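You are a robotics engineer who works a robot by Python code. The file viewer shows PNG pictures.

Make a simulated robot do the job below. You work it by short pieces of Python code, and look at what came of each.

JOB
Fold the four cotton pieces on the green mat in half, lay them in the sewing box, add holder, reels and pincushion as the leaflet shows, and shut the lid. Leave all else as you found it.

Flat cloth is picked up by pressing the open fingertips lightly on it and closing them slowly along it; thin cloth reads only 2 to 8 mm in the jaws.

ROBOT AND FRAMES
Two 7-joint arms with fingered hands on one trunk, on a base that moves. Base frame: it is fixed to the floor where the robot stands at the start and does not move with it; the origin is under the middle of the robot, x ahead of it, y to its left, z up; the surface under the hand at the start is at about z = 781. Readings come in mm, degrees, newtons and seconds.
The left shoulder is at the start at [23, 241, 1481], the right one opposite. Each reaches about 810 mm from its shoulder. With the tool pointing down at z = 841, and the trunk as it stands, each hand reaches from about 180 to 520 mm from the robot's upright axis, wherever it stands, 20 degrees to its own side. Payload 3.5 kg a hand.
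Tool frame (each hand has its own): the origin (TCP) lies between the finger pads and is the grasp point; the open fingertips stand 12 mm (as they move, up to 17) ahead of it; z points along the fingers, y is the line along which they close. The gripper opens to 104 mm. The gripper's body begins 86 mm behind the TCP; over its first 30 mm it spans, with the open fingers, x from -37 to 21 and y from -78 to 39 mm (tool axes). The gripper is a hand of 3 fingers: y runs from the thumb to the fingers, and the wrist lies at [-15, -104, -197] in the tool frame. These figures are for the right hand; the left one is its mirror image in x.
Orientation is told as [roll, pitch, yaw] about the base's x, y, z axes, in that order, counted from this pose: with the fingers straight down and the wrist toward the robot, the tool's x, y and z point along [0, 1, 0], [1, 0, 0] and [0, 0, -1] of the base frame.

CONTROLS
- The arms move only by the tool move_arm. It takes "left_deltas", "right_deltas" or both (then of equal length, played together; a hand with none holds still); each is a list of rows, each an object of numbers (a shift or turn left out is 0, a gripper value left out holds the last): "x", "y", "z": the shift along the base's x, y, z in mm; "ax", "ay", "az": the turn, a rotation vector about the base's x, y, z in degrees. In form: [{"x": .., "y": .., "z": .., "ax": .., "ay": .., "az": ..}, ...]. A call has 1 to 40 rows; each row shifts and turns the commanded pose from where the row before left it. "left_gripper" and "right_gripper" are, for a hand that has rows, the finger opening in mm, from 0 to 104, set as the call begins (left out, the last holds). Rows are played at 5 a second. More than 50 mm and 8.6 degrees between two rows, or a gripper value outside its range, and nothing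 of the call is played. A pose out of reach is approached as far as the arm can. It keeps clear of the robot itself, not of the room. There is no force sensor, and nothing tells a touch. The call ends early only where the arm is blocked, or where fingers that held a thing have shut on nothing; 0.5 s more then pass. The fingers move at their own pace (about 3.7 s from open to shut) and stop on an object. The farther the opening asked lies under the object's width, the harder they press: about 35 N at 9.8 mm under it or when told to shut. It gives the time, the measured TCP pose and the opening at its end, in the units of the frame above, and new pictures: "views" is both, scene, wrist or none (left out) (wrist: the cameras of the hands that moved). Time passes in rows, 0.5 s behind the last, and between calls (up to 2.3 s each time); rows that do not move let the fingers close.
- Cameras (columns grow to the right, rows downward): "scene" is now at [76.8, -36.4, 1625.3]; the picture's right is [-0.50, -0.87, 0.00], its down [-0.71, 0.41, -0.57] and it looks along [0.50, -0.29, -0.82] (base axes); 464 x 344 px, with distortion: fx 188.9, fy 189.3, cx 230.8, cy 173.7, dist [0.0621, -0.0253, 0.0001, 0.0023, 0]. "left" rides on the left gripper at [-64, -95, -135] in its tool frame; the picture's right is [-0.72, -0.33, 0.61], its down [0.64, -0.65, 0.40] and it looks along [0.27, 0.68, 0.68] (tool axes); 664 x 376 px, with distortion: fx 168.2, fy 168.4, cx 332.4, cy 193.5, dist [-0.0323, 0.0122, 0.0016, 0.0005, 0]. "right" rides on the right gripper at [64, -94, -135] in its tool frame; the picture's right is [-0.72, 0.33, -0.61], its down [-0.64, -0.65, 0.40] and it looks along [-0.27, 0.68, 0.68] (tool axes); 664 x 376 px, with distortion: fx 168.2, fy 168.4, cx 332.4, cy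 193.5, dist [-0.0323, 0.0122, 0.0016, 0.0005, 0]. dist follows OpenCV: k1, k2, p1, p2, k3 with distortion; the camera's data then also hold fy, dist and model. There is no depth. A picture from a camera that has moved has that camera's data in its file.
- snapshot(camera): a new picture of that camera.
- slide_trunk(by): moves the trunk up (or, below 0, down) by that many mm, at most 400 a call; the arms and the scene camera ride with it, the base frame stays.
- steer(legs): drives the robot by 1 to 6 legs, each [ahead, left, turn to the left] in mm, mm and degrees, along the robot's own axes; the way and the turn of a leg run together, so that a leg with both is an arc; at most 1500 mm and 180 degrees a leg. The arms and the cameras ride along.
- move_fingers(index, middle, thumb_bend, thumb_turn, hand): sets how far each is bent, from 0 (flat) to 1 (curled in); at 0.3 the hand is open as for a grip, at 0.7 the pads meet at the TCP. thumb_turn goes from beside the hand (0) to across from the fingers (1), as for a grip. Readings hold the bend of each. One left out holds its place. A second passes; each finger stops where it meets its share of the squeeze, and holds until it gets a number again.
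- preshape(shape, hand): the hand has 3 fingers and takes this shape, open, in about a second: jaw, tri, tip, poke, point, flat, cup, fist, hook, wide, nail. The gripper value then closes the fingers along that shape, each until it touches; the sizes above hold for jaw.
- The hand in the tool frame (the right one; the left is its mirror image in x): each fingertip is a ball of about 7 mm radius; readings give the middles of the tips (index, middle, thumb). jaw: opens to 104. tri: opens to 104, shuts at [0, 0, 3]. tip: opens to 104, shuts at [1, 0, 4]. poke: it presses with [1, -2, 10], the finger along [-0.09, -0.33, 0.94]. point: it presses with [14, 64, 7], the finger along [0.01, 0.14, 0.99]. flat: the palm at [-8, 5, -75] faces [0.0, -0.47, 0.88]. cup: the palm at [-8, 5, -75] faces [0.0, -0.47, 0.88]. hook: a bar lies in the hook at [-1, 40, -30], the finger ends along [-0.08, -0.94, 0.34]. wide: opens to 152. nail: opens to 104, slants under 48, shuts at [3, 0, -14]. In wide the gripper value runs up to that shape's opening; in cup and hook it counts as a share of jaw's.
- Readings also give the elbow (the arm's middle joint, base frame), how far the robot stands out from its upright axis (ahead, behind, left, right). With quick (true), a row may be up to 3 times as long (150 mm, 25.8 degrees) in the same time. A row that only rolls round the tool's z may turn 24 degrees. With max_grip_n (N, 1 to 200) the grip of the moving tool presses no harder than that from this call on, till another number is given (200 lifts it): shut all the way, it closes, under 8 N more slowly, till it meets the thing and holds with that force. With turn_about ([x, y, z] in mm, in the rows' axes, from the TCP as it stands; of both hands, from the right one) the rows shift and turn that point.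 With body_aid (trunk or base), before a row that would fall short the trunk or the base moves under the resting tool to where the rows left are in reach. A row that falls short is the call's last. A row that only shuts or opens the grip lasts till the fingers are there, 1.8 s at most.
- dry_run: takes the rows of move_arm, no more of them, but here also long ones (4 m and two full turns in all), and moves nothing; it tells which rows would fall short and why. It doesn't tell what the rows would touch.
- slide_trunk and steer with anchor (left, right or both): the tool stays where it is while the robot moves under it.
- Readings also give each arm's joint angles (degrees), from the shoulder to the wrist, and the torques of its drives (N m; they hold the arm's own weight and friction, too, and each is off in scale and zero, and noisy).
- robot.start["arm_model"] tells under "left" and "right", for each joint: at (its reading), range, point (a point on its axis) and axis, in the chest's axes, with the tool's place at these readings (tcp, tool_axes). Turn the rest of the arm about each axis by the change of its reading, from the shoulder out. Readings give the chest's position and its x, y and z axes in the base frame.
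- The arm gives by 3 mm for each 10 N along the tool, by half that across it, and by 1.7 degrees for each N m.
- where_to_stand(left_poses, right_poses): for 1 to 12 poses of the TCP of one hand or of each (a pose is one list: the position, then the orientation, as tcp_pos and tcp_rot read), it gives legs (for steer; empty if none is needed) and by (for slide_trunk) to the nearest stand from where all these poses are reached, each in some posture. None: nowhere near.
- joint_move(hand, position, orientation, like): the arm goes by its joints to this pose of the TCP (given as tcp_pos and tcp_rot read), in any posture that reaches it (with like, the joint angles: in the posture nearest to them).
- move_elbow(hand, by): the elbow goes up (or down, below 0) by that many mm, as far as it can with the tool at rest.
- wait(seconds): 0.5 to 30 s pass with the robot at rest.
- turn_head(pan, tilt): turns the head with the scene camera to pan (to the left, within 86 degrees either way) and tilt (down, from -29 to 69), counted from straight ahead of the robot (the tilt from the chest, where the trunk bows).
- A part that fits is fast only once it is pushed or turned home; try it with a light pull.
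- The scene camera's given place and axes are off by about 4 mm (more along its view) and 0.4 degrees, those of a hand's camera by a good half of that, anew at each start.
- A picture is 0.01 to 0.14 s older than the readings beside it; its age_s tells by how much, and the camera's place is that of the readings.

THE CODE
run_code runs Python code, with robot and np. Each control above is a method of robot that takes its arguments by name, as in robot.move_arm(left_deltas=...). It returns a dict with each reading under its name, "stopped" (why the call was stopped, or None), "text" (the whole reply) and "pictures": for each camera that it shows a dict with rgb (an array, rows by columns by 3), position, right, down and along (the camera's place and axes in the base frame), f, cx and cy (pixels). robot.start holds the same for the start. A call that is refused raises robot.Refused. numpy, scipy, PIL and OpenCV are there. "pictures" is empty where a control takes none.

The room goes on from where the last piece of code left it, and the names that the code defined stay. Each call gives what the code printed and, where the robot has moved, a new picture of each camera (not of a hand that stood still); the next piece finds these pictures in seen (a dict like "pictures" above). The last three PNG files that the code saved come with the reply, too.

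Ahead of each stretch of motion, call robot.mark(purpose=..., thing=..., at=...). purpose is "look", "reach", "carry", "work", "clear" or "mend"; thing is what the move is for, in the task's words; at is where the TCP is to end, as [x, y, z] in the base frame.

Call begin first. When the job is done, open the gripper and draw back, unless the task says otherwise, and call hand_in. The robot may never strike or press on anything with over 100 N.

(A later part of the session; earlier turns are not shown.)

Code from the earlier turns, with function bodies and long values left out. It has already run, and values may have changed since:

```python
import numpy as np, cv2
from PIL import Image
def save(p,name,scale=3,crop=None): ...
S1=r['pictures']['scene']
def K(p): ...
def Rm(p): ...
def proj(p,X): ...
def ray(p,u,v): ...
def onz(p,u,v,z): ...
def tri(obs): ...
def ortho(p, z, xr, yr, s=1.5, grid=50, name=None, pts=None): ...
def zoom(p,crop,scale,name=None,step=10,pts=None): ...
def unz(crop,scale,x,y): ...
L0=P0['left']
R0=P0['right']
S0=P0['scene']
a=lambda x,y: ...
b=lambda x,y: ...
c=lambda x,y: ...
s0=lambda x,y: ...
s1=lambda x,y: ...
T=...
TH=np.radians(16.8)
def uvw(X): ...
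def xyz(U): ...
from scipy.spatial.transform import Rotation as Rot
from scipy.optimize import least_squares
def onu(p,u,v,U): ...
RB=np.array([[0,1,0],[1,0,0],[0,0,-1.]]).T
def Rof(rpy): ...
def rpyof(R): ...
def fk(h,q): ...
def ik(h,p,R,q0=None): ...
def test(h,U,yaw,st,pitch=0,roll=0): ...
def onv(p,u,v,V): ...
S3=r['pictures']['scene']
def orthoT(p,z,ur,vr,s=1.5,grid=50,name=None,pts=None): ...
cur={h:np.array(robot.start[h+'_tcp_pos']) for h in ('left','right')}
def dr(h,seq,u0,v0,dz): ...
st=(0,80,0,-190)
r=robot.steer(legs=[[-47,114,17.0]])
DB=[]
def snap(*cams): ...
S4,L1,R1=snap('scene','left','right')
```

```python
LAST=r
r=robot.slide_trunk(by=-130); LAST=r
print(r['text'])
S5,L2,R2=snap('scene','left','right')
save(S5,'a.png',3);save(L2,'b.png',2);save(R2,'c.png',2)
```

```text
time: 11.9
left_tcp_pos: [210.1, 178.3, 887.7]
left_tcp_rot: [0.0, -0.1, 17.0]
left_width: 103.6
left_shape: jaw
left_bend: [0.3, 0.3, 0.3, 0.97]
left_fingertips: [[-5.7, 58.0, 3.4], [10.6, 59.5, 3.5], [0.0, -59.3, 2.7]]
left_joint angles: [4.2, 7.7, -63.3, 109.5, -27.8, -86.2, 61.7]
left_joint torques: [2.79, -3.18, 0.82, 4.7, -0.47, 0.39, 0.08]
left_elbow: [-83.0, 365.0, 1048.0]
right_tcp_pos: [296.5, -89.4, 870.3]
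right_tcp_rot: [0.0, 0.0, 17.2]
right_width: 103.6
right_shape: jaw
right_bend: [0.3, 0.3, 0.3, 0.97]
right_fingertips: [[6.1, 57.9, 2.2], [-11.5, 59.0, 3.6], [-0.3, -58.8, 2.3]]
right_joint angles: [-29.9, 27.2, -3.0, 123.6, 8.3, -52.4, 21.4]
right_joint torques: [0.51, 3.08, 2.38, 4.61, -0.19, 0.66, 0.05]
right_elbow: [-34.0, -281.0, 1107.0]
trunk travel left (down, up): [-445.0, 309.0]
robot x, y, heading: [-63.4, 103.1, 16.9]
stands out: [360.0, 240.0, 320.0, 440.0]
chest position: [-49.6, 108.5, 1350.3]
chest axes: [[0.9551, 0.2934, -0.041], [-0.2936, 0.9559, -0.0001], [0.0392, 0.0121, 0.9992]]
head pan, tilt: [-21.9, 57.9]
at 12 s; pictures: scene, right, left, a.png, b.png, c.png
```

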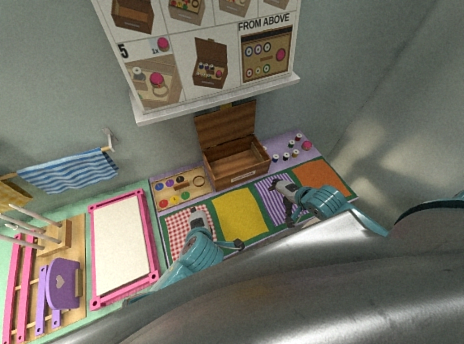

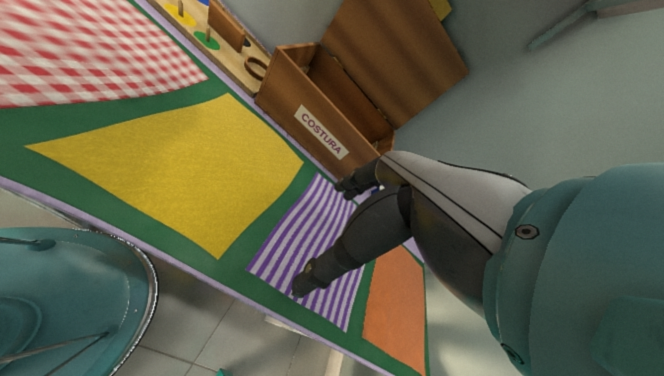

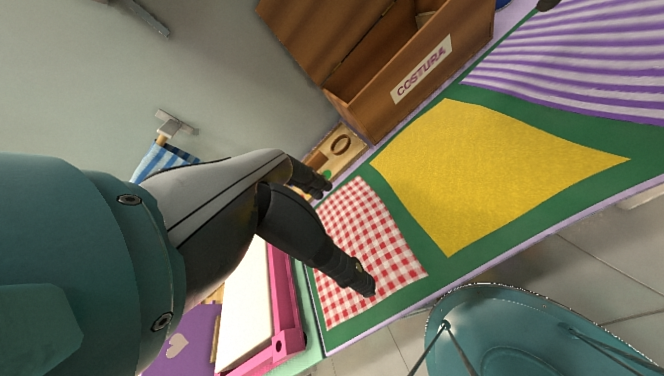

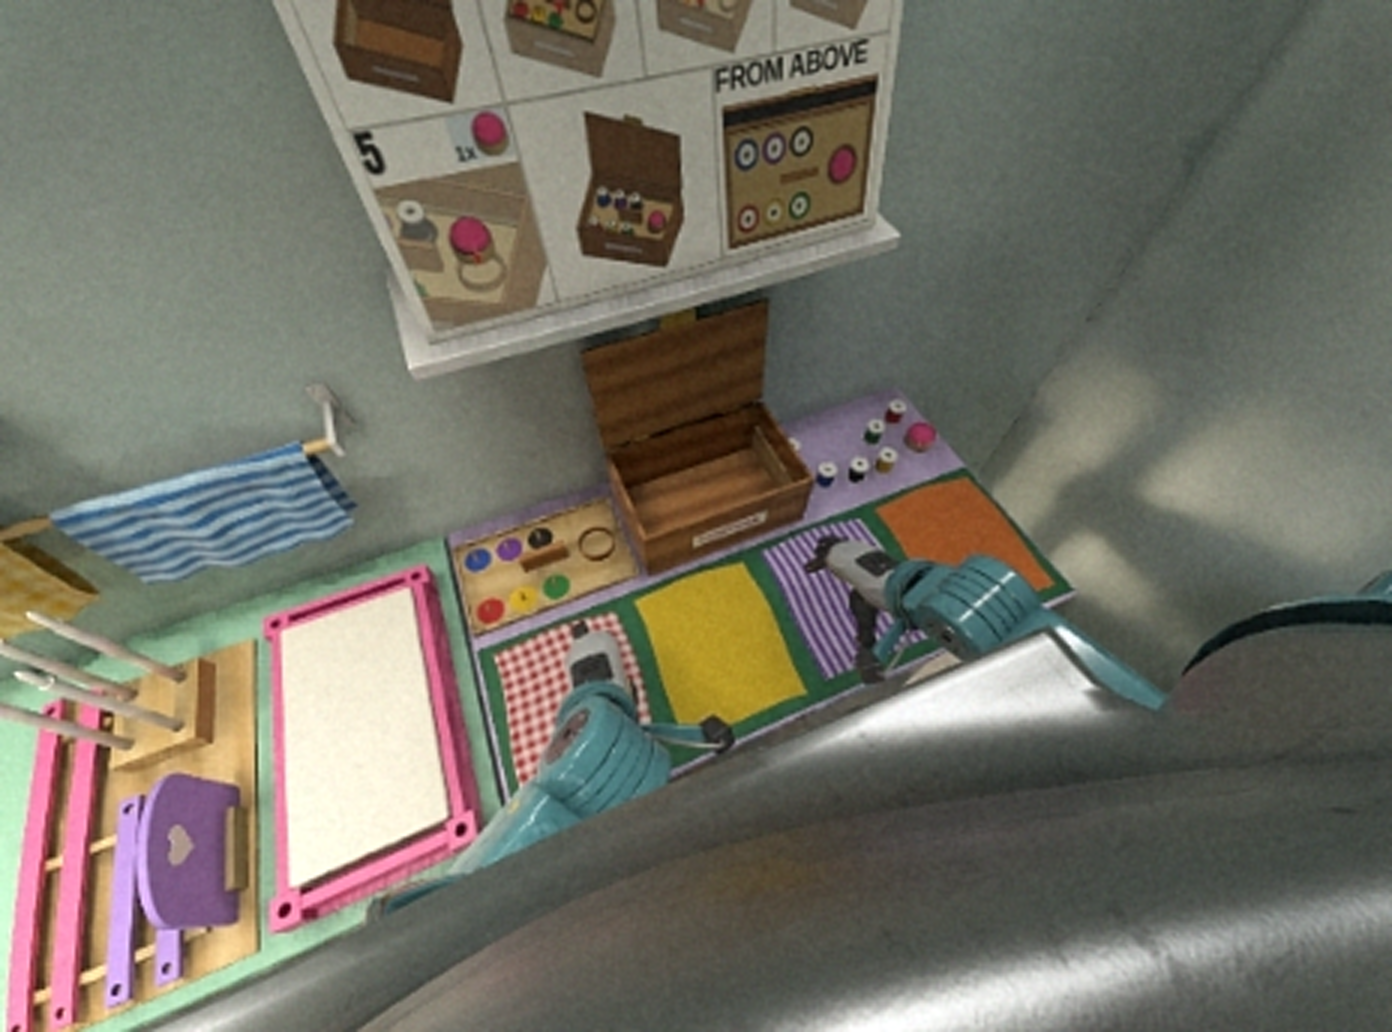

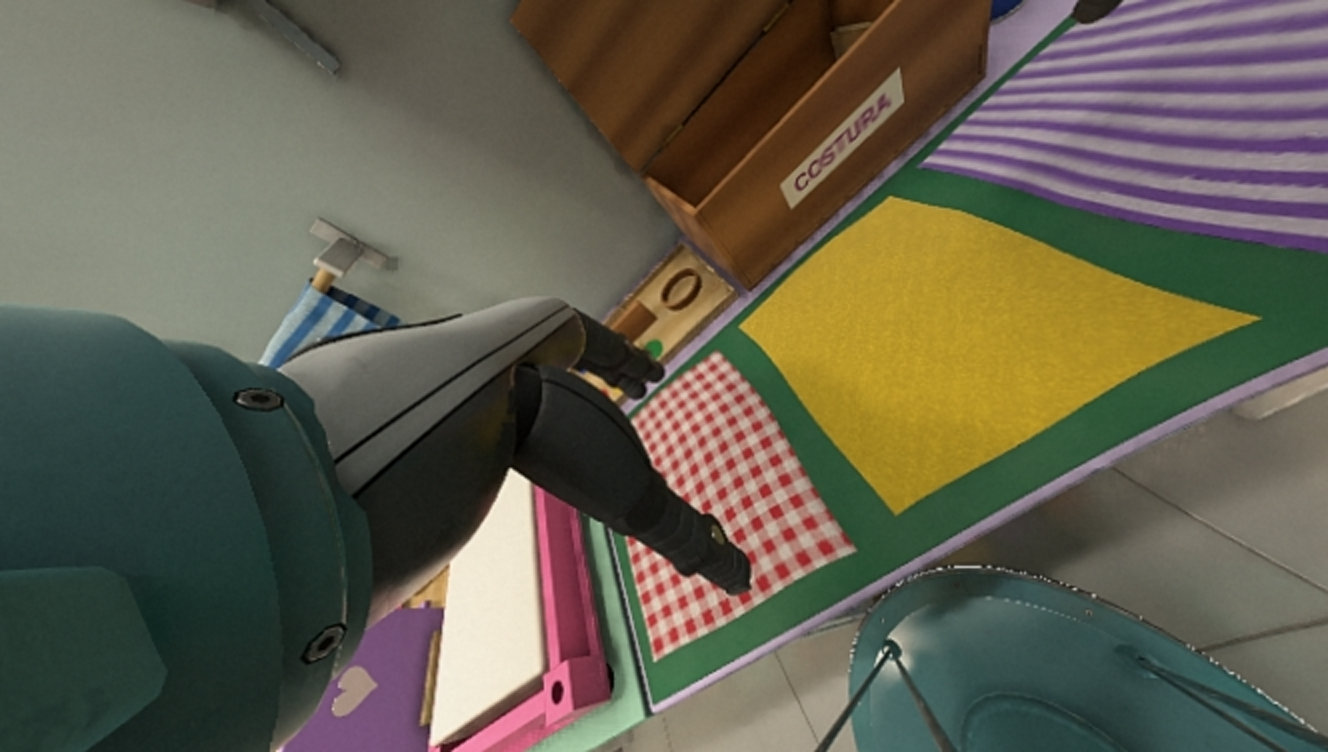

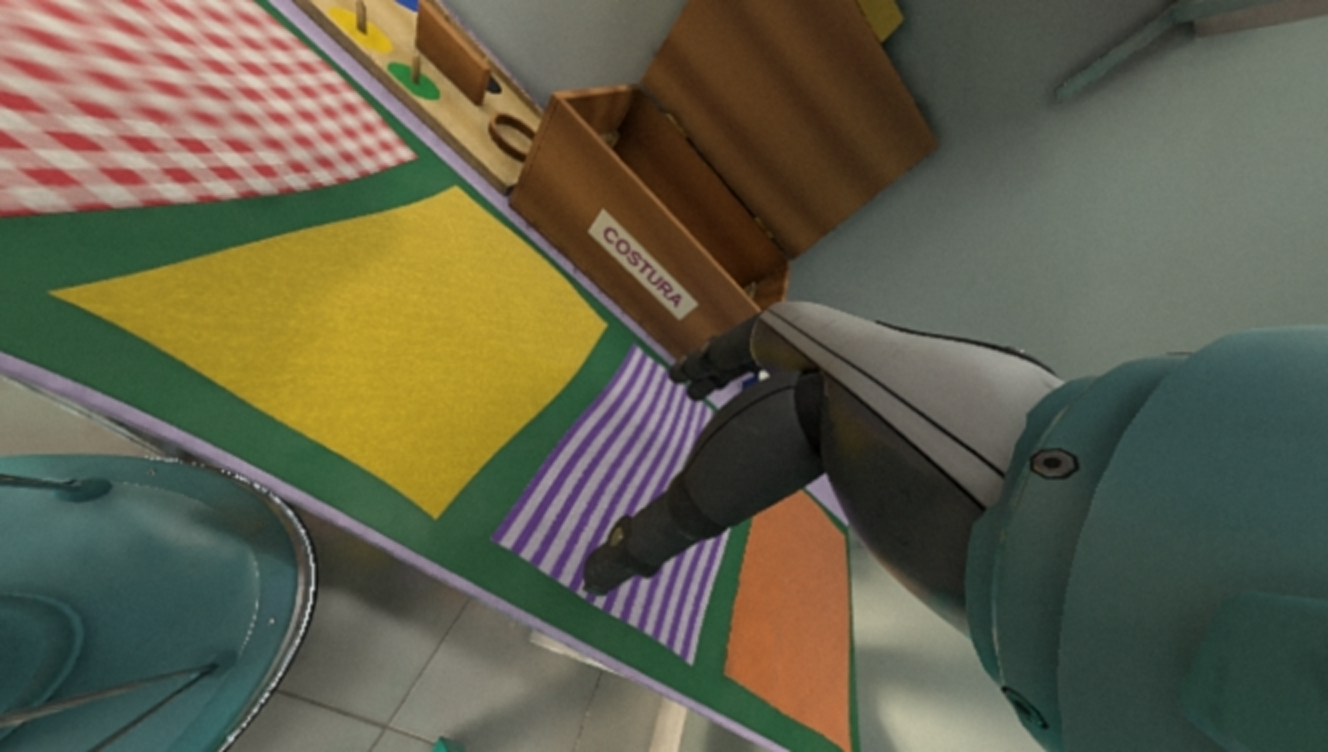

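```python
for p,c_,ep in ((L0,'left',0),(R0,'right',0),(S0,'scene',0),(S1,'scene',0),(S3,'scene',0),(L1,'left',1),(R1,'right',1),(S4,'scene',1),(L2,'left',1),(R2,'right',1),(S5,'scene',1)):
    p['cam']=c_; p['ep']=ep
def sub(p,u,v,w=3):
    g=cv2.cvtColor(np.ascontiguousarray(p['rgb']),cv2.COLOR_RGB2GRAY).astype(np.float32)
    q=cv2.cornerSubPix(g,np.array([[[u,v]]],np.float32),(w,w),(-1,-1),(3,50,0.01))[0,0]
    return (p,float(q[0]),float(q[1])) if np.hypot(q[0]-u,q[1]-v)<1.3 else (p,u,v)
r2=lambda x,y:(R2,)+unz((0,0),2,x,y); l2=lambda x,y:(L2,)+unz((0,0),2,x,y)
r1=lambda x,y:(R1,x-.5,y-.5); l1=lambda x,y:(L1,x-.5,y-.5); s5=lambda x,y:(S5,)+unz((0,0),3,x,y)
OB={
'c_yeNL':[r2(48,292),l2(897,516),r1(93,205),l1(459,268),b(483,1052)],
'c_yeFL':[r2(456,184),l2(739,324),r1(216,141),l1(395,191),a(421,641),c(78,115),s5(634,600)],
'c_yeFR':[r2(607,325),l2(890,196),r1(276,191),l1(455,145),b(425,644),c(528,351),s5(744,562)],
'c_yeNR':[r2(436,520),l2(1262,318),r1(206,270),l1(569,211),b(667,837),c(203,602),s5(807,694)],
'c_chFR':[r2(418,157),l2(719,351),r1(201,131),l1(385,201),a(376,660)],
'c_chNR':[l2(858,551),r1(56,193),l1(445,281),b(457,1101)],
'c_chNL':[l2(654,662),l1(368,321)],
'c_chFL':[l1(335,236),a(122,720),b(180,962),s5(493,654)],
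'c_stFL':[r2(635,345),l2(917,166),r1(287,197),l1(467,133),b(447,608),c(587,376)],
'c_stNL':[r2(494,540),r1(227,277),l1(593,193),b(695,788),c(326,619)],
'c_stNR':[r2(693,665),r1(300,321),a(1038,863),b(887,557),c(696,726)],
'c_stFR':[l1(546,72),a(905,524),b(565,456),c(805,493)],
'c_orNL':[r2(725,674),r1(315,324),a(1080,838),b(910,508),c(751,731)],
'c_orFL':[l1(562,57),a(942,511),b(582,427),c(841,507),s5(877,510)],
'c_orFR':[r2(845,537),r1(379,269),a(1146,468),b(706,266),c(991,589),s5(962,477)],
'c_orNR':[r1(369,359),b(1157,246),s5(1053,588)],
'lab1':[r2(604,208),l2(780,186),c(411,161),b(315,660)],
'lab2':[r2(587,231),l2(790,209),c(418,204),b(331,671)],
'lab3':[r2(679,320),l2(904,100),c(637,327),b(412,565)],
'lab4':[r2(697,305),l2(901,67),c(641,297),b(399,549)],
}
OB={k:[sub(*o) if o[0]['cam']!='scene' else o for o in v] for k,v in OB.items()}
OB.update({
'boxTFL':[r2(553,93),l2(697,212),a(453,522),s5(641,541)],
'boxBFL':[r2(509,203),l2(750,290),a(459,585),c(258,166)],
'boxBFR':T['box_botFR'],'boxTFR':T['box_topFR']+[s5(812,480)],'boxTBR':T['box_topBR']+[r2(789,261)],
'lidR':[r2(939,144),b(181,286),s5(768,301),r1(406,119)],
'lidL':[l2(511,22),s5(583,350),r1(332,27),l1(308,78)],
'shelfL':[a(55,245),s0(83,760),s5(412,378)],
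'shelfR':[a(928,82),s0(560,427),s5(900,235)],
'blue':T['blue']+[s5(827,470),r1(346,208)],'black':T['black']+[s5(859,463)],'yellow':T['yellow']+[s5(888,453)],'green':T['green']+[s5(876,425)],'red':T['red']+[s5(897,405)],'purple':T['purple'],
})
CAL={k:np.zeros(6) for k in ('left','right','scene')}; EP={0:np.zeros(3),1:np.zeros(3)}
def cor(p,cal=None,ep=None):
    cal=CAL[p['cam']] if cal is None else cal
    e=EP.get(p.get('ep',-1),np.zeros(3)) if ep is None else ep
    q=dict(p); R=Rm(p); pos=p['position']+R.T@cal[:3]
    R=Rot.from_rotvec(np.radians(cal[3:6])).as_matrix()@R
    Rz=Rot.from_euler('z',e[2],degrees=True).as_matrix()
    q['position']=Rz@pos+[e[0],e[1],0]; R=R@Rz.T
    q['right'],q['down'],q['along']=R
    return q
def BA(OB,extra=None,verbose=True):
    keys=list(OB); X0=np.array([tri([(cor(o[0]),o[1],o[2]) for o in OB[k]])[0] for k in keys])
    def f(x):
        cal={'left':x[0:6],'right':x[6:12],'scene':x[12:18]}; ep={0:x[18:21]}; zc=x[21]; X=x[22:].reshape(-1,3)
        res=[]; cache={}
        for k,Xi in zip(keys,X):
            for p,u,v in OB[k]:
                if id(p) not in cache: cache[id(p)]=cor(p,cal[p['cam']],ep.get(p.get('ep'),np.zeros(3)))
                res+=list((proj(cache[id(p)],Xi)[0]-[u,v])/0.6)
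            if k.startswith('c_'): res.append((Xi[2]-zc)/0.7)
        for k,s in (('left',.55),('right',.55),('scene',1)):
            res+=list(cal[k]/(s*np.array([3,3,5,.3,.3,.3])))
        res+=list(ep[0]/[4,4,.4])
        if extra: res+=list(extra(cal,zc))
        return np.array(res)
    x0=np.r_[CAL['left'],CAL['right'],CAL['scene'],EP[0],790,X0.ravel()]
    s=least_squares(f,x0,loss='soft_l1')
    x=s.x; CAL['left'],CAL['right'],CAL['scene']=x[:6],x[6:12],x[12:18]; EP[0]=x[18:21]
    cov=np.linalg.inv(s.jac.T@s.jac)
    print({k:v.round(2) for k,v in CAL.items()},EP[0].round(2),'zc',x[21].round(1),'+-',np.sqrt(cov[21,21]).round(2),'rms',np.sqrt(np.mean(s.fun**2)).round(2))
    PT=dict(zip(keys,x[22:].reshape(-1,3)))
    if verbose:
        for k in keys: print(k,uvw(PT[k]).round(1),[float(np.linalg.norm(proj(cor(p),PT[k])[0]-[u,v]).round(1)) for p,u,v in OB[k]])
    return PT
PT=BA(OB)
```

```text
{'left': array([-0.88,  0.55,  2.51,  0.09,  0.  ,  0.27]), 'right': array([ 0.94,  2.86,  2.79,  0.16,  0.02, -0.01]), 'scene': array([-1.73, -1.74, -7.95, -0.5 , -0.31, -0.28])} [ 0.54 -0.86  0.08] zc 783.6 +- 2.51 rms 0.87
c_yeNL [200.   49.5 783.3] [0.3, 0.7, 0.4, 0.9, 0.7]
c_yeFL [397.9  47.  783.7] [0.2, 0.5, 0.5, 1.3, 0.5, 0.1, 0.1]
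c_yeFR [ 396.3 -115.8  783.7] [0.2, 0.1, 0.3, 0.2, 0.4, 0.0, 0.7]
c_yeNR [ 198.4 -113.8  782.8] [0.2, 0.2, 0.4, 0.4, 0.3, 0.5, 0.4]
c_chFR [391.4  78.  783.5] [0.3, 0.9, 1.3, 0.6, 0.3]
c_chNR [194.6  79.8 783.8] [0.3, 0.4, 0.2, 0.1]
c_chNL [195.8 244.7 783.6] [0.1, 0.1]
c_chFL [395.4 240.6 783.7] [1.5, 0.7, 0.1, 0.3]
c_stFL [ 402.  -147.1  783.3] [0.4, 1.7, 1.4, 2.1, 1.1, 0.1]
c_stNL [ 203.8 -145.2  784.5] [0.5, 1.1, 0.6, 0.8, 0.5]
c_stNR [ 202.1 -305.   783.6] [0.5, 0.7, 0.3, 0.3, 0.2]
c_stFR [ 400.  -307.   783.7] [0.3, 0.2, 0.5, 0.9]
c_orNL [ 209.1 -336.7  783.6] [1.3, 1.2, 0.2, 1.0, 0.3]
c_orFL [ 404.8 -336.9  783.4] [0.3, 0.6, 0.2, 0.5, 1.2]
c_orFR [ 404.  -499.7  783.6] [1.0, 3.7, 0.7, 0.3, 0.5, 1.2]
c_orNR [ 207.  -498.9  783.6] [2.0, 0.3, 1.5]
lab1 [425.9 -51.3 847.7] [0.2, 0.1, 0.2, 0.3]
lab2 [424.7 -51.3 822.1] [0.1, 0.1, 0.1, 0.2]
lab3 [ 426.2 -161.2  822.6] [0.4, 0.1, 0.1, 0.2]
lab4 [ 427.9 -161.9  847.8] [0.1, 0.1, 0.1, 0.4]
boxTFL [421.3  14.5 885.9] [0.4, 0.4, 0.9, 1.4]
boxBFL [424.6  16.6 784.4] [0.8, 0.2, 0.2, 0.3]
boxBFR [ 429.7 -229.9  786.3] [0.2, 0.1, 0.1]
boxTFR [ 425.9 -226.7  889.4] [0.6, 0.7, 0.2, 0.8]
boxTBR [ 580.3 -223.   887.2] [0.7, 0.4, 0.7, 0.9]
lidR [ 601.3 -224.6 1042.7] [0.4, 0.5, 0.2, 0.7]
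lidL [ 606.8   21.2 1040.4] [0.2, 1.5, 1.4, 2.2]
shelfL [ 479.   180.3 1163.6] [0.2, 0.5, 1.5]
shelfR [ 474.9 -282.9 1182.8] [0.2, 0.2, 0.0]
blue [ 479.9 -293.1  811.7] [0.2, 0.8, 0.2, 0.1, 0.7]
black [ 468.2 -342.1  814.8] [0.1, 0.4, 0.6, 0.7]
yellow [ 468.9 -392.6  815. ] [0.3, 0.4, 0.6, 0.6]
green [ 526.1 -406.1  814. ] [0.5, 0.5, 0.7, 0.5]
red [ 551.2 -461.3  813.4] [0.2, 0.5, 1.2, 0.5]
purple [ 538.9 -264.4  815.7] [0.3, 0.4, 0.2]
at 12 s; pictures: none, as the robot has not moved
```

```python
orthoT(cor(R2),783.5,(160,440),(-330,100),3,50,'a.png')
orthoT(cor(L2),783.5,(160,440),(-170,270),3,50,'b.png')
```

```text
at 12 s; pictures: a.png, b.png
```

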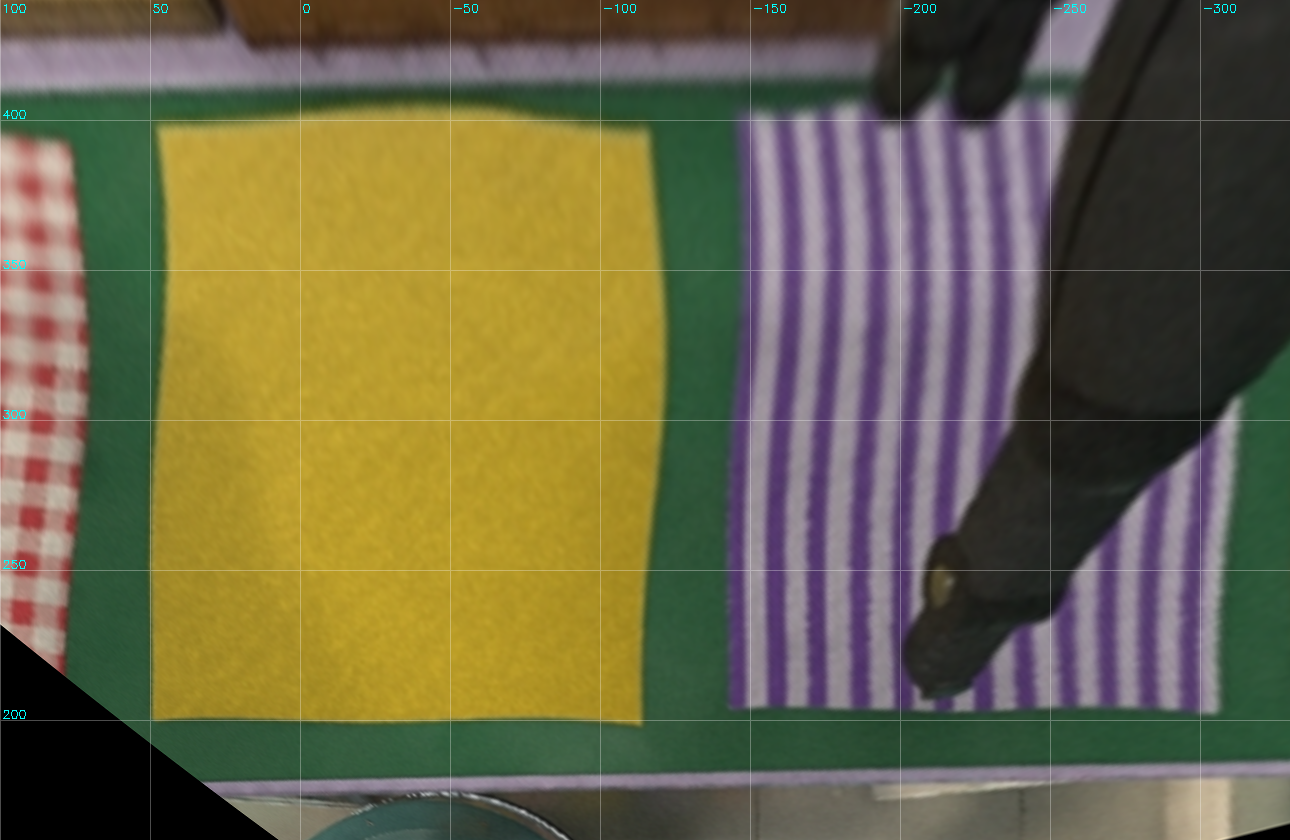

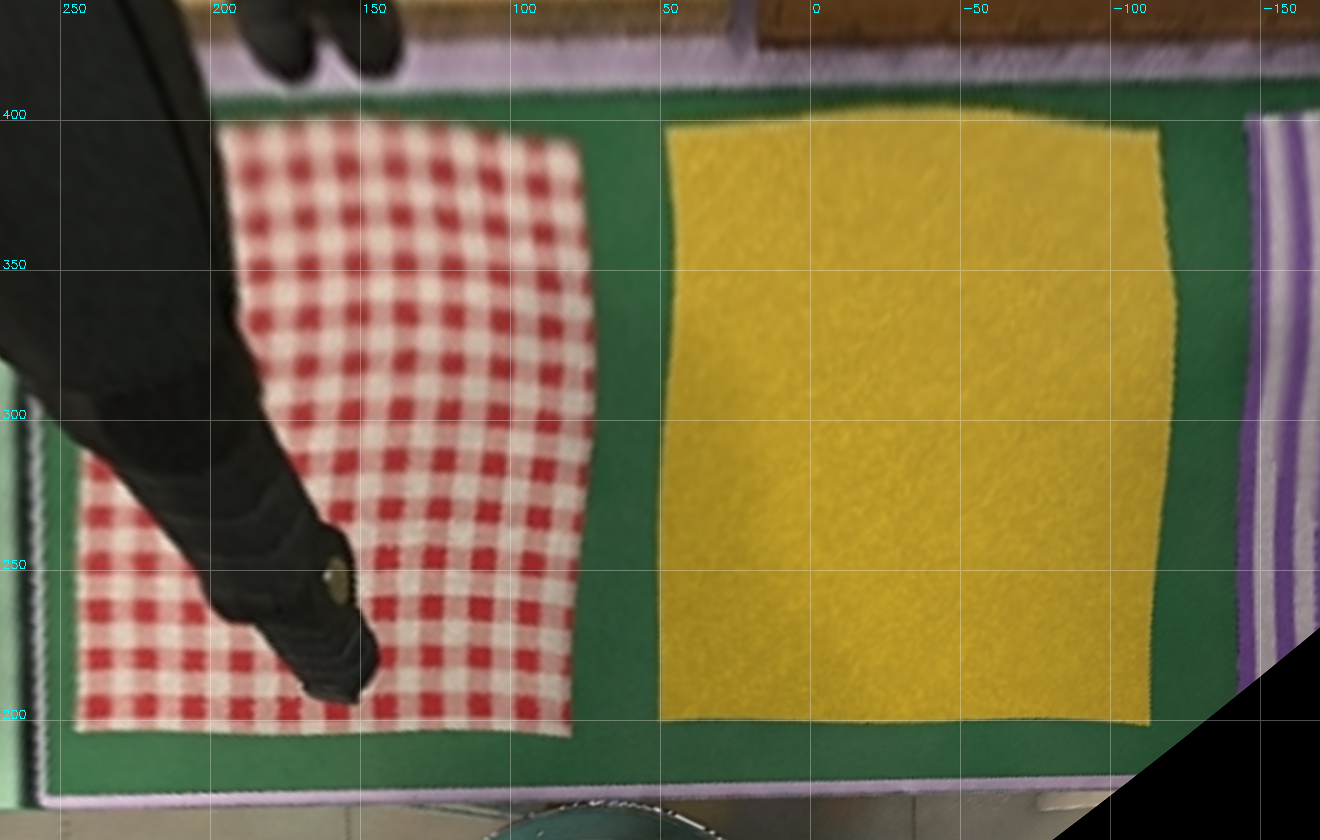

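```python
from scipy.interpolate import CubicSpline, PchipInterpolator
from scipy.spatial.transform import Slerp
RT=Rot.from_euler('z',TH).as_matrix()
def RU(yaw=0,pitch=0,roll=0):
    # orientation in table axes; pitch>0: fingers point forward (wrist back), roll>0: fingers point to the left
    return RT@Rot.from_euler('z',yaw,degrees=True).as_matrix()@Rot.from_euler('y',-pitch,degrees=True).as_matrix()@Rot.from_euler('x',roll,degrees=True).as_matrix()@RB
CMD={}
def sync(h=None):
    for k in ([h] if h else ['left','right']): CMD[k]=(np.array(LAST[k+'_tcp_pos'],float),Rof(LAST[k+'_tcp_rot']))
sync()
def path(h,wps,speed=150,n=None,ease=True,smooth=True,wsp=35):
    """wps: list of (U, R or None); returns list of absolute poses, one a row"""
    p0,R0_=CMD[h]; Ps=[p0];Rs=[R0_]
    for U,R in wps:
        Ps.append(xyz(U)); Rs.append(Rs[-1] if R is None else R)
    Ps=np.array(Ps)
    dt=[max(np.linalg.norm(Ps[i+1]-Ps[i])/speed,np.degrees(Rot.from_matrix(Rs[i+1]@Rs[i].T).magnitude())/wsp,1e-3) for i in range(len(Ps)-1)]
    t=np.r_[0,np.cumsum(dt)]
    if n is None: n=max(1,int(np.ceil(t[-1]*5*(1.25 if ease else 1))))
    s=np.arange(1,n+1)/n
    if ease and n>2:
        a_=0.2; s=np.where(s<a_,s*s/(2*a_),np.where(s>1-a_,(1-a_)-(1-s)**2/(2*a_),s-a_/2))/(1-a_)
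    ts=np.clip(s*t[-1],0,t[-1])
    Pi=PchipInterpolator(t,Ps)(ts) if smooth else np.stack([np.interp(ts,t,Ps[:,i]) for i in range(3)],1)
    Ri=Slerp(t,Rot.from_matrix(np.array(Rs)))(ts).as_matrix()
    return list(zip(Pi,Ri))
def rows_of(h,poses):
    p,R=CMD[h]; rows=[]
    for P,Q in poses:
        d=P-p; w=Rot.from_matrix(Q@R.T).as_rotvec(degrees=True); p,R=P,Q
        rows.append(dict(zip(('x','y','z','ax','ay','az'),[round(float(z),3) for z in np.r_[d,w]])))
    return rows
def rep(h):
    m=np.array(LAST[h+'_tcp_pos']); e=Rot.from_matrix(Rof(LAST[h+'_tcp_rot'])@CMD[h][1].T).as_rotvec(degrees=True)
    print(f"t={LAST['time']} {h}: U={uvw(m).round(1)} err={(uvw(m)-uvw(CMD[h][0])).round(1)} rot_err={uvw(e).round(1)} w={LAST[h+'_width']} elbowU={uvw(LAST[h+'_elbow']).round()} tips={LAST[h+'_fingertips']} tq={LAST[h+'_joint torques']} q={LAST[h+'_joint angles']} stop={LAST['stopped']}")
def play(left=None,right=None,lg=None,rg=None,quiet=False,**kw):
    global LAST
    n=max(len(left or []),len(right or [])); args={}
    for h,ps,g in (('left',left,lg),('right',right,rg)):
        if ps:
            ps=list(ps)+[ps[-1]]*(n-len(ps)); args[h+'_deltas']=rows_of(h,ps)
            if g is not None: args[h+'_gripper']=g
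    LAST=robot.move_arm(**args,**kw)
    for h,ps in (('left',left),('right',right)):
        if ps:
            CMD[h]=ps[-1]
            if not quiet or LAST['stopped']: rep(h)
    if LAST['stopped']: print('STOPPED',LAST['text'])
    return LAST
def go(h,wps,g=None,speed=150,n=None,ease=True,smooth=True,wsp=35,hold=0,**kw):
    ps=path(h,wps,speed,n,ease,smooth,wsp); ps+= [ps[-1]]*hold
    return play(**{h:ps,('lg' if h=='left' else 'rg'):g},**kw)
def dry(h,poses): return robot.dry_run(**{h+'_deltas':rows_of(h,poses)})['text'].split('\n')[0]
def mark(purpose,thing,U): robot.mark(purpose=purpose,thing=thing,at=[float(round(z,1)) for z in xyz(U)])
mark('reach','striped cotton piece',[232,-225,799])
ps=path('right',[([234,-222,825],RU()),([232,-225,808],RU())],n=12)
print(dry('right',ps))
play(right=ps,rg=36)
R3=snap('right'); save(R3,'a.png',2)
```

```text
every row is in reach
t=14.6 right: U=[ 232.6 -225.2  807.4] err=[ 0.6 -0.2 -0.6] rot_err=[ 0.1  0.1 -0.2] w=35.5 elbowU=[-123. -276. 1123.] tips=[[6.5, 25.4, 4.1], [-11.4, 25.0, 3.5], [0.0, -26.0, 3.2]] tq=[-0.46, 4.01, 2.86, 4.19, 0.01, 0.63, 0.04] q=[-33.6, 30.7, -0.8, 108.9, 13.7, -34.6, 18.8] stop=None
at 15 s; pictures: scene, right, a.png
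```

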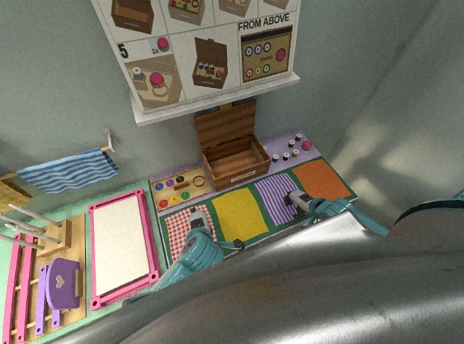

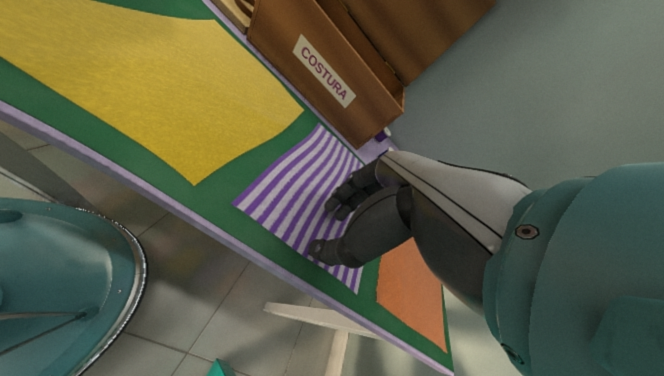

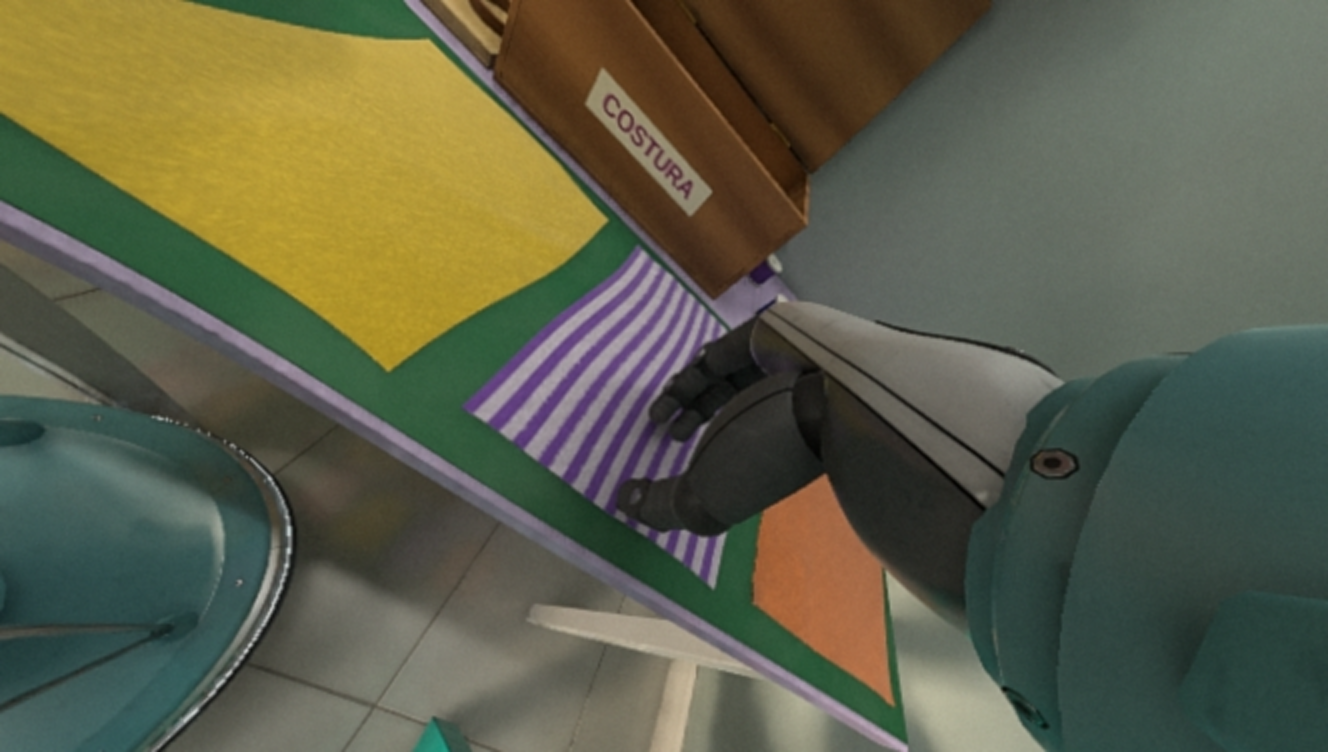

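```python
R3['ep']=1
r3=lambda x,y:sub(R3,*unz((0,0),2,x,y))
for k,q in {'c_yeNR':(388,373),'c_yeFR':(609,219),'c_yeFL':(431,39),'c_stNL':(464,406),'c_stFL':(638,246),'c_stNR':(715,590),'c_orNL':(753,603),'c_orNR':(893,708),'lab1':(603,68),'lab2':(585,103),'lab3':(691,217),'lab4':(712,191)}.items(): OB[k].append(r3(*q))
PT=BA(OB,verbose=False)
zc=np.mean([PT[k][2] for k in PT if k.startswith('c_')]); print(zc,uvw(PT['c_stNL']),uvw(PT['c_stNR']))
go('right',[([232,-225,zc+10.5],None)],n=5)
```

```text
{'left': array([-0.93,  0.55,  2.22,  0.08, -0.02,  0.25]), 'right': array([0.81, 2.73, 2.62, 0.17, 0.02, 0.  ]), 'scene': array([-1.61, -1.77, -7.79, -0.47, -0.33, -0.29])} [ 0.35 -0.38  0.02] zc 784.3 +- 2.2 rms 0.87
784.2895174958068 [ 203.37731682 -144.5726654   785.7754575 ] [ 201.51803527 -304.68950881  784.34273374]
t=15.9 right: U=[ 232.7 -225.2  794.4] err=[ 0.7 -0.2 -0.4] rot_err=[ 0.1 -0.  -0.2] w=35.5 elbowU=[-119. -273. 1118.] tips=[[6.5, 25.4, 4.1], [-11.4, 25.0, 3.5], [0.0, -26.0, 3.2]] tq=[-0.72, 4.21, 2.68, 4.13, 0.0, 0.43, 0.04] q=[-32.3, 30.0, -1.8, 105.7, 13.3, -32.5, 18.3] stop=None
at 16 s; pictures: scene, right
```

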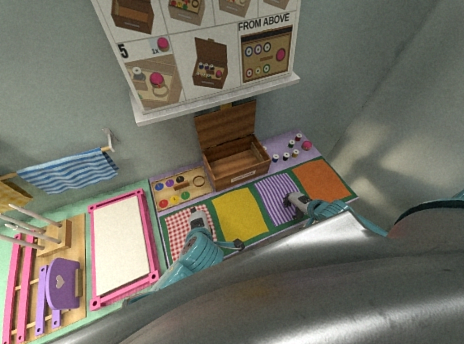

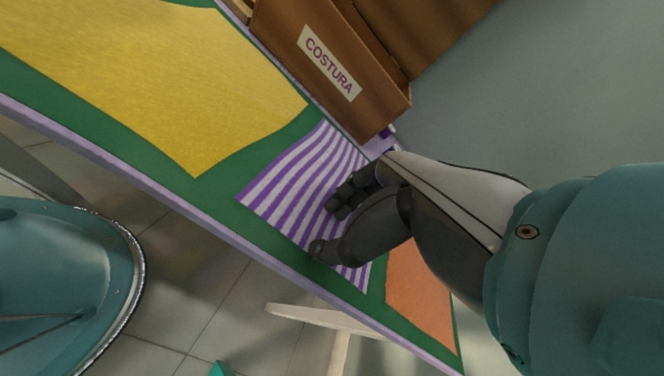

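```python
z=zc+10.5
for i in range(4):
    z-=2
    go('right',[([232,-225,z],None)],n=1)
    ez=LAST['right_tcp_pos'][2]-z; t_=np.array(LAST['right_fingertips'])
    if ez>0.4 or t_[:,2].sum()<10.0: break
R4=snap('right'); zoom(R4,(220,110,420,310),5,'a.png')
```

```text
t=16.4 right: U=[ 233.  -225.   794.3] err=[ 1.  -0.   1.5] rot_err=[ 0.   0.1 -0.2] w=35.6 elbowU=[-119. -272. 1118.] tips=[[6.5, 25.4, 4.1], [-11.4, 25.0, 3.5], [0.0, -26.0, 3.2]] tq=[-0.89, 4.26, 2.16, 3.35, 0.03, 0.25, 0.04] q=[-32.2, 30.0, -1.9, 105.7, 13.4, -32.6, 18.3] stop=None
at 16 s; pictures: scene, a.png
```

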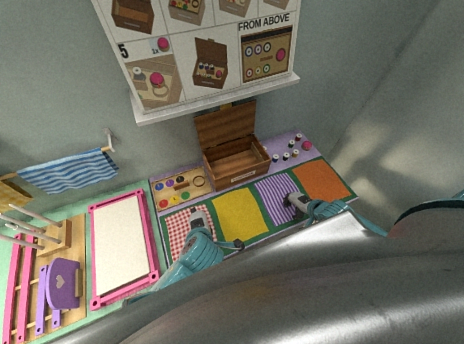

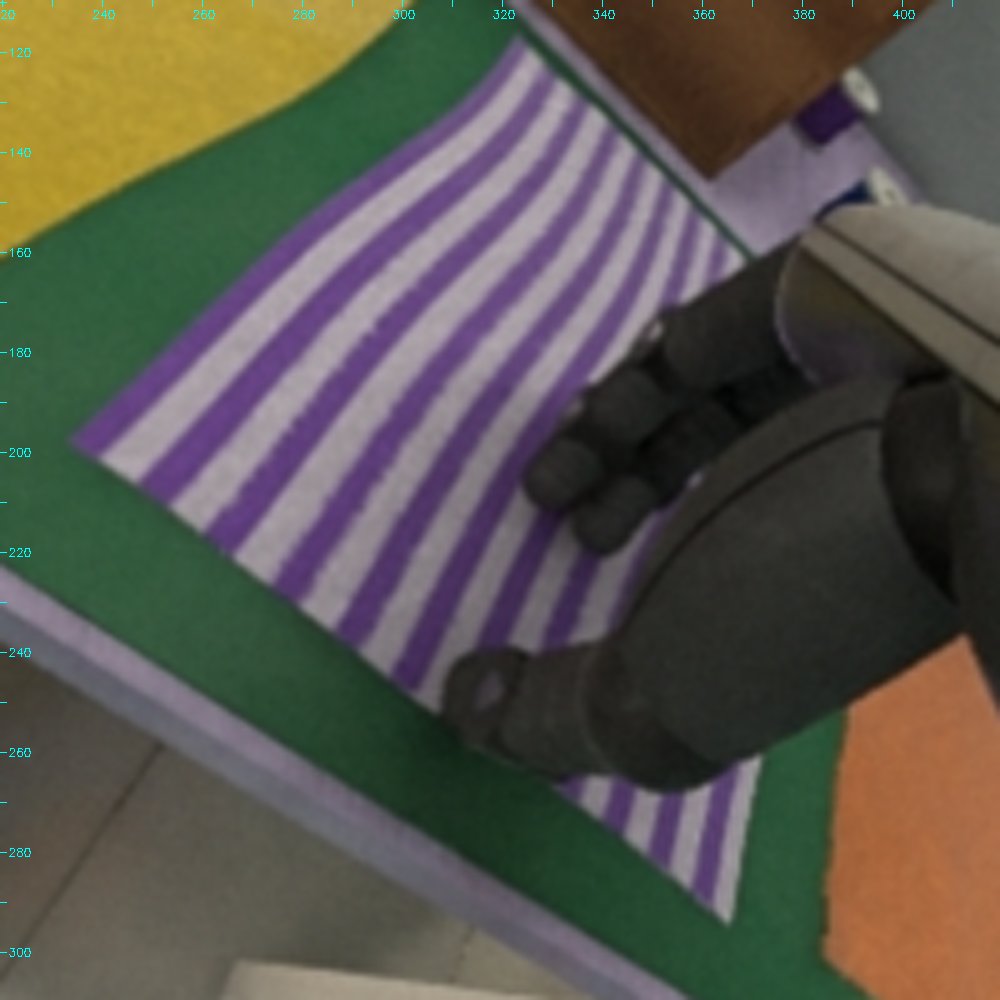

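```python
ZT=794.3
go('right',[([232,-225,ZT-1.8],RU(pitch=1))],n=2,g=0,hold=6)
R5=snap('right'); zoom(R5,(220,110,420,310),5,'a.png')
```

```text
t=18.8 right: U=[ 232.3 -225.5  792.1] err=[ 0.3 -0.5 -0.4] rot_err=[ 0.1  0.1 -0.1] w=0.0 elbowU=[-121. -270. 1118.] tips=[[6.6, -3.7, 2.0], [-11.5, -5.2, 1.3], [-2.5, -8.1, 0.0]] tq=[-0.87, 3.94, 3.19, 3.82, -0.13, 0.64, 0.01] q=[-32.6, 29.5, -1.7, 105.0, 12.9, -30.7, 18.1] stop=stopped in row 8 (right hand): the held thing left the tool; the commanded pose is now the measured one
STOPPED time: 18.8
left_tcp_pos: [209.9, 178.3, 886.9]
left_tcp_rot: [0.0, 0.0, 17.0]
left_width: 103.6
left_shape: jaw
left_bend: [0.3, 0.3, 0.3, 0.97]
left_fingertips: [[-5.7, 58.0, 3.4], [10.6, 59.5, 3.5], [0.0, -59.3, 2.7]]
left_joint angles: [4.2, 7.7, -63.3, 109.4, -27.8, -86.1, 61.7]
left_joint torques: [3.18, -3.72, 0.63, 5.08, -0.51, 0.3, 0.03]
left_elbow: [-84.0, 365.0, 1048.0]
right_tcp_pos: [287.6, -148.7, 792.1]
right_tcp_rot: [0.1, -0.9, 16.7]
right_width: 0.0
right_shape: jaw
right_bend: [0.72, 0.73, 0.65, 1.0]
right_fingertips: [[6.6, -3.7, 2.0], [-11.5, -5.2, 1.3], [-2.5, -8.1, 0.0]]
right_joint angles: [-32.6, 29.5, -1.7, 105.0, 12.9, -30.7, 18.1]
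right_joint torques: [-0.87, 3.94, 3.19, 3.82, -0.13, 0.64, 0.01]
right_elbow: [-38.0, -294.0, 1118.0]
right joints allow a turn about the tool's z of: [30.0, -30.0]
trunk travel left (down, up): [-444.0, 310.0]
robot x, y, heading: [-63.4, 103.1, 16.9]
stands out: [360.0, 240.0, 320.0, 450.0]
chest position: [-49.5, 108.6, 1350.3]
chest axes: [[0.9551, 0.2934, -0.0411], [-0.2937, 0.9559, -0.0001], [0.0392, 0.0121, 0.9992]]
head pan, tilt: [-21.9, 57.9]
stopped in row 8 (right hand): the held thing left the tool; the commanded pose is now the measured one
at 19 s; pictures: scene, right, a.png
```

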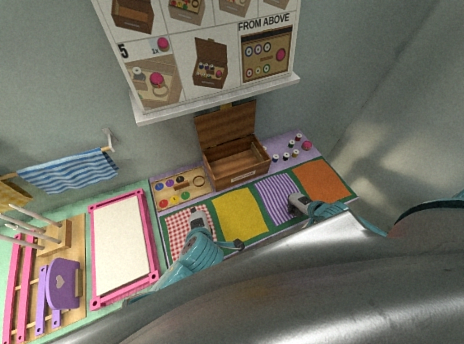

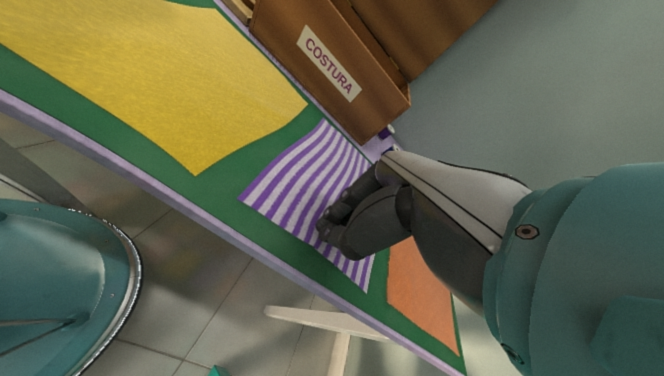

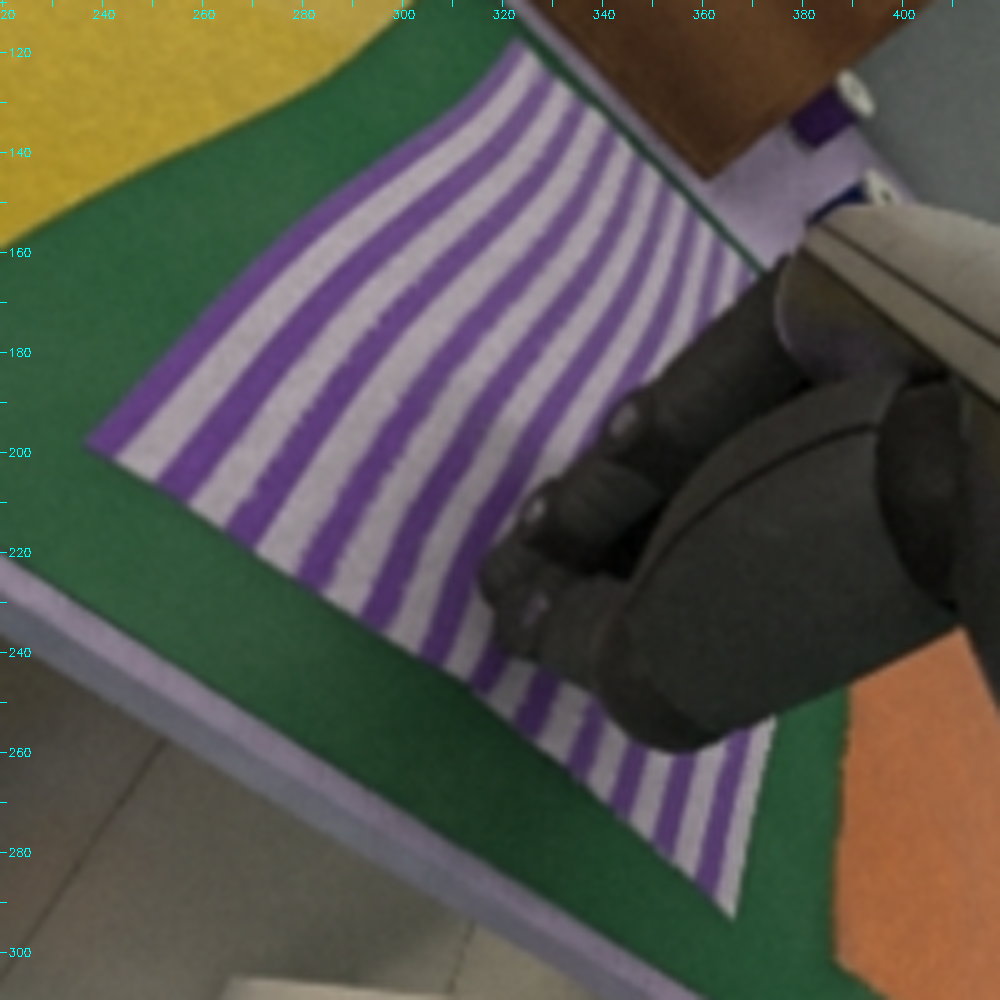

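```python
sync('right')
A=orthoT(cor(R4),783.5,(180,420),(-330,-120),3,25); B=orthoT(cor(R5),783.5,(180,420),(-330,-120),3,25)
Image.fromarray(np.hstack([A,B])).save('a.png')
S6,L3=snap('scene','left')
A=orthoT(cor(S5),783.5,(180,420),(-330,-120),3,25); B=orthoT(cor(S6),783.5,(180,420),(-330,-120),3,25)
Image.fromarray(np.hstack([A,B])).save('b.png')
zoom(L3,(440,0,664,150),5,'c.png')
```

```text
at 19 s; pictures: a.png, b.png, c.png
```

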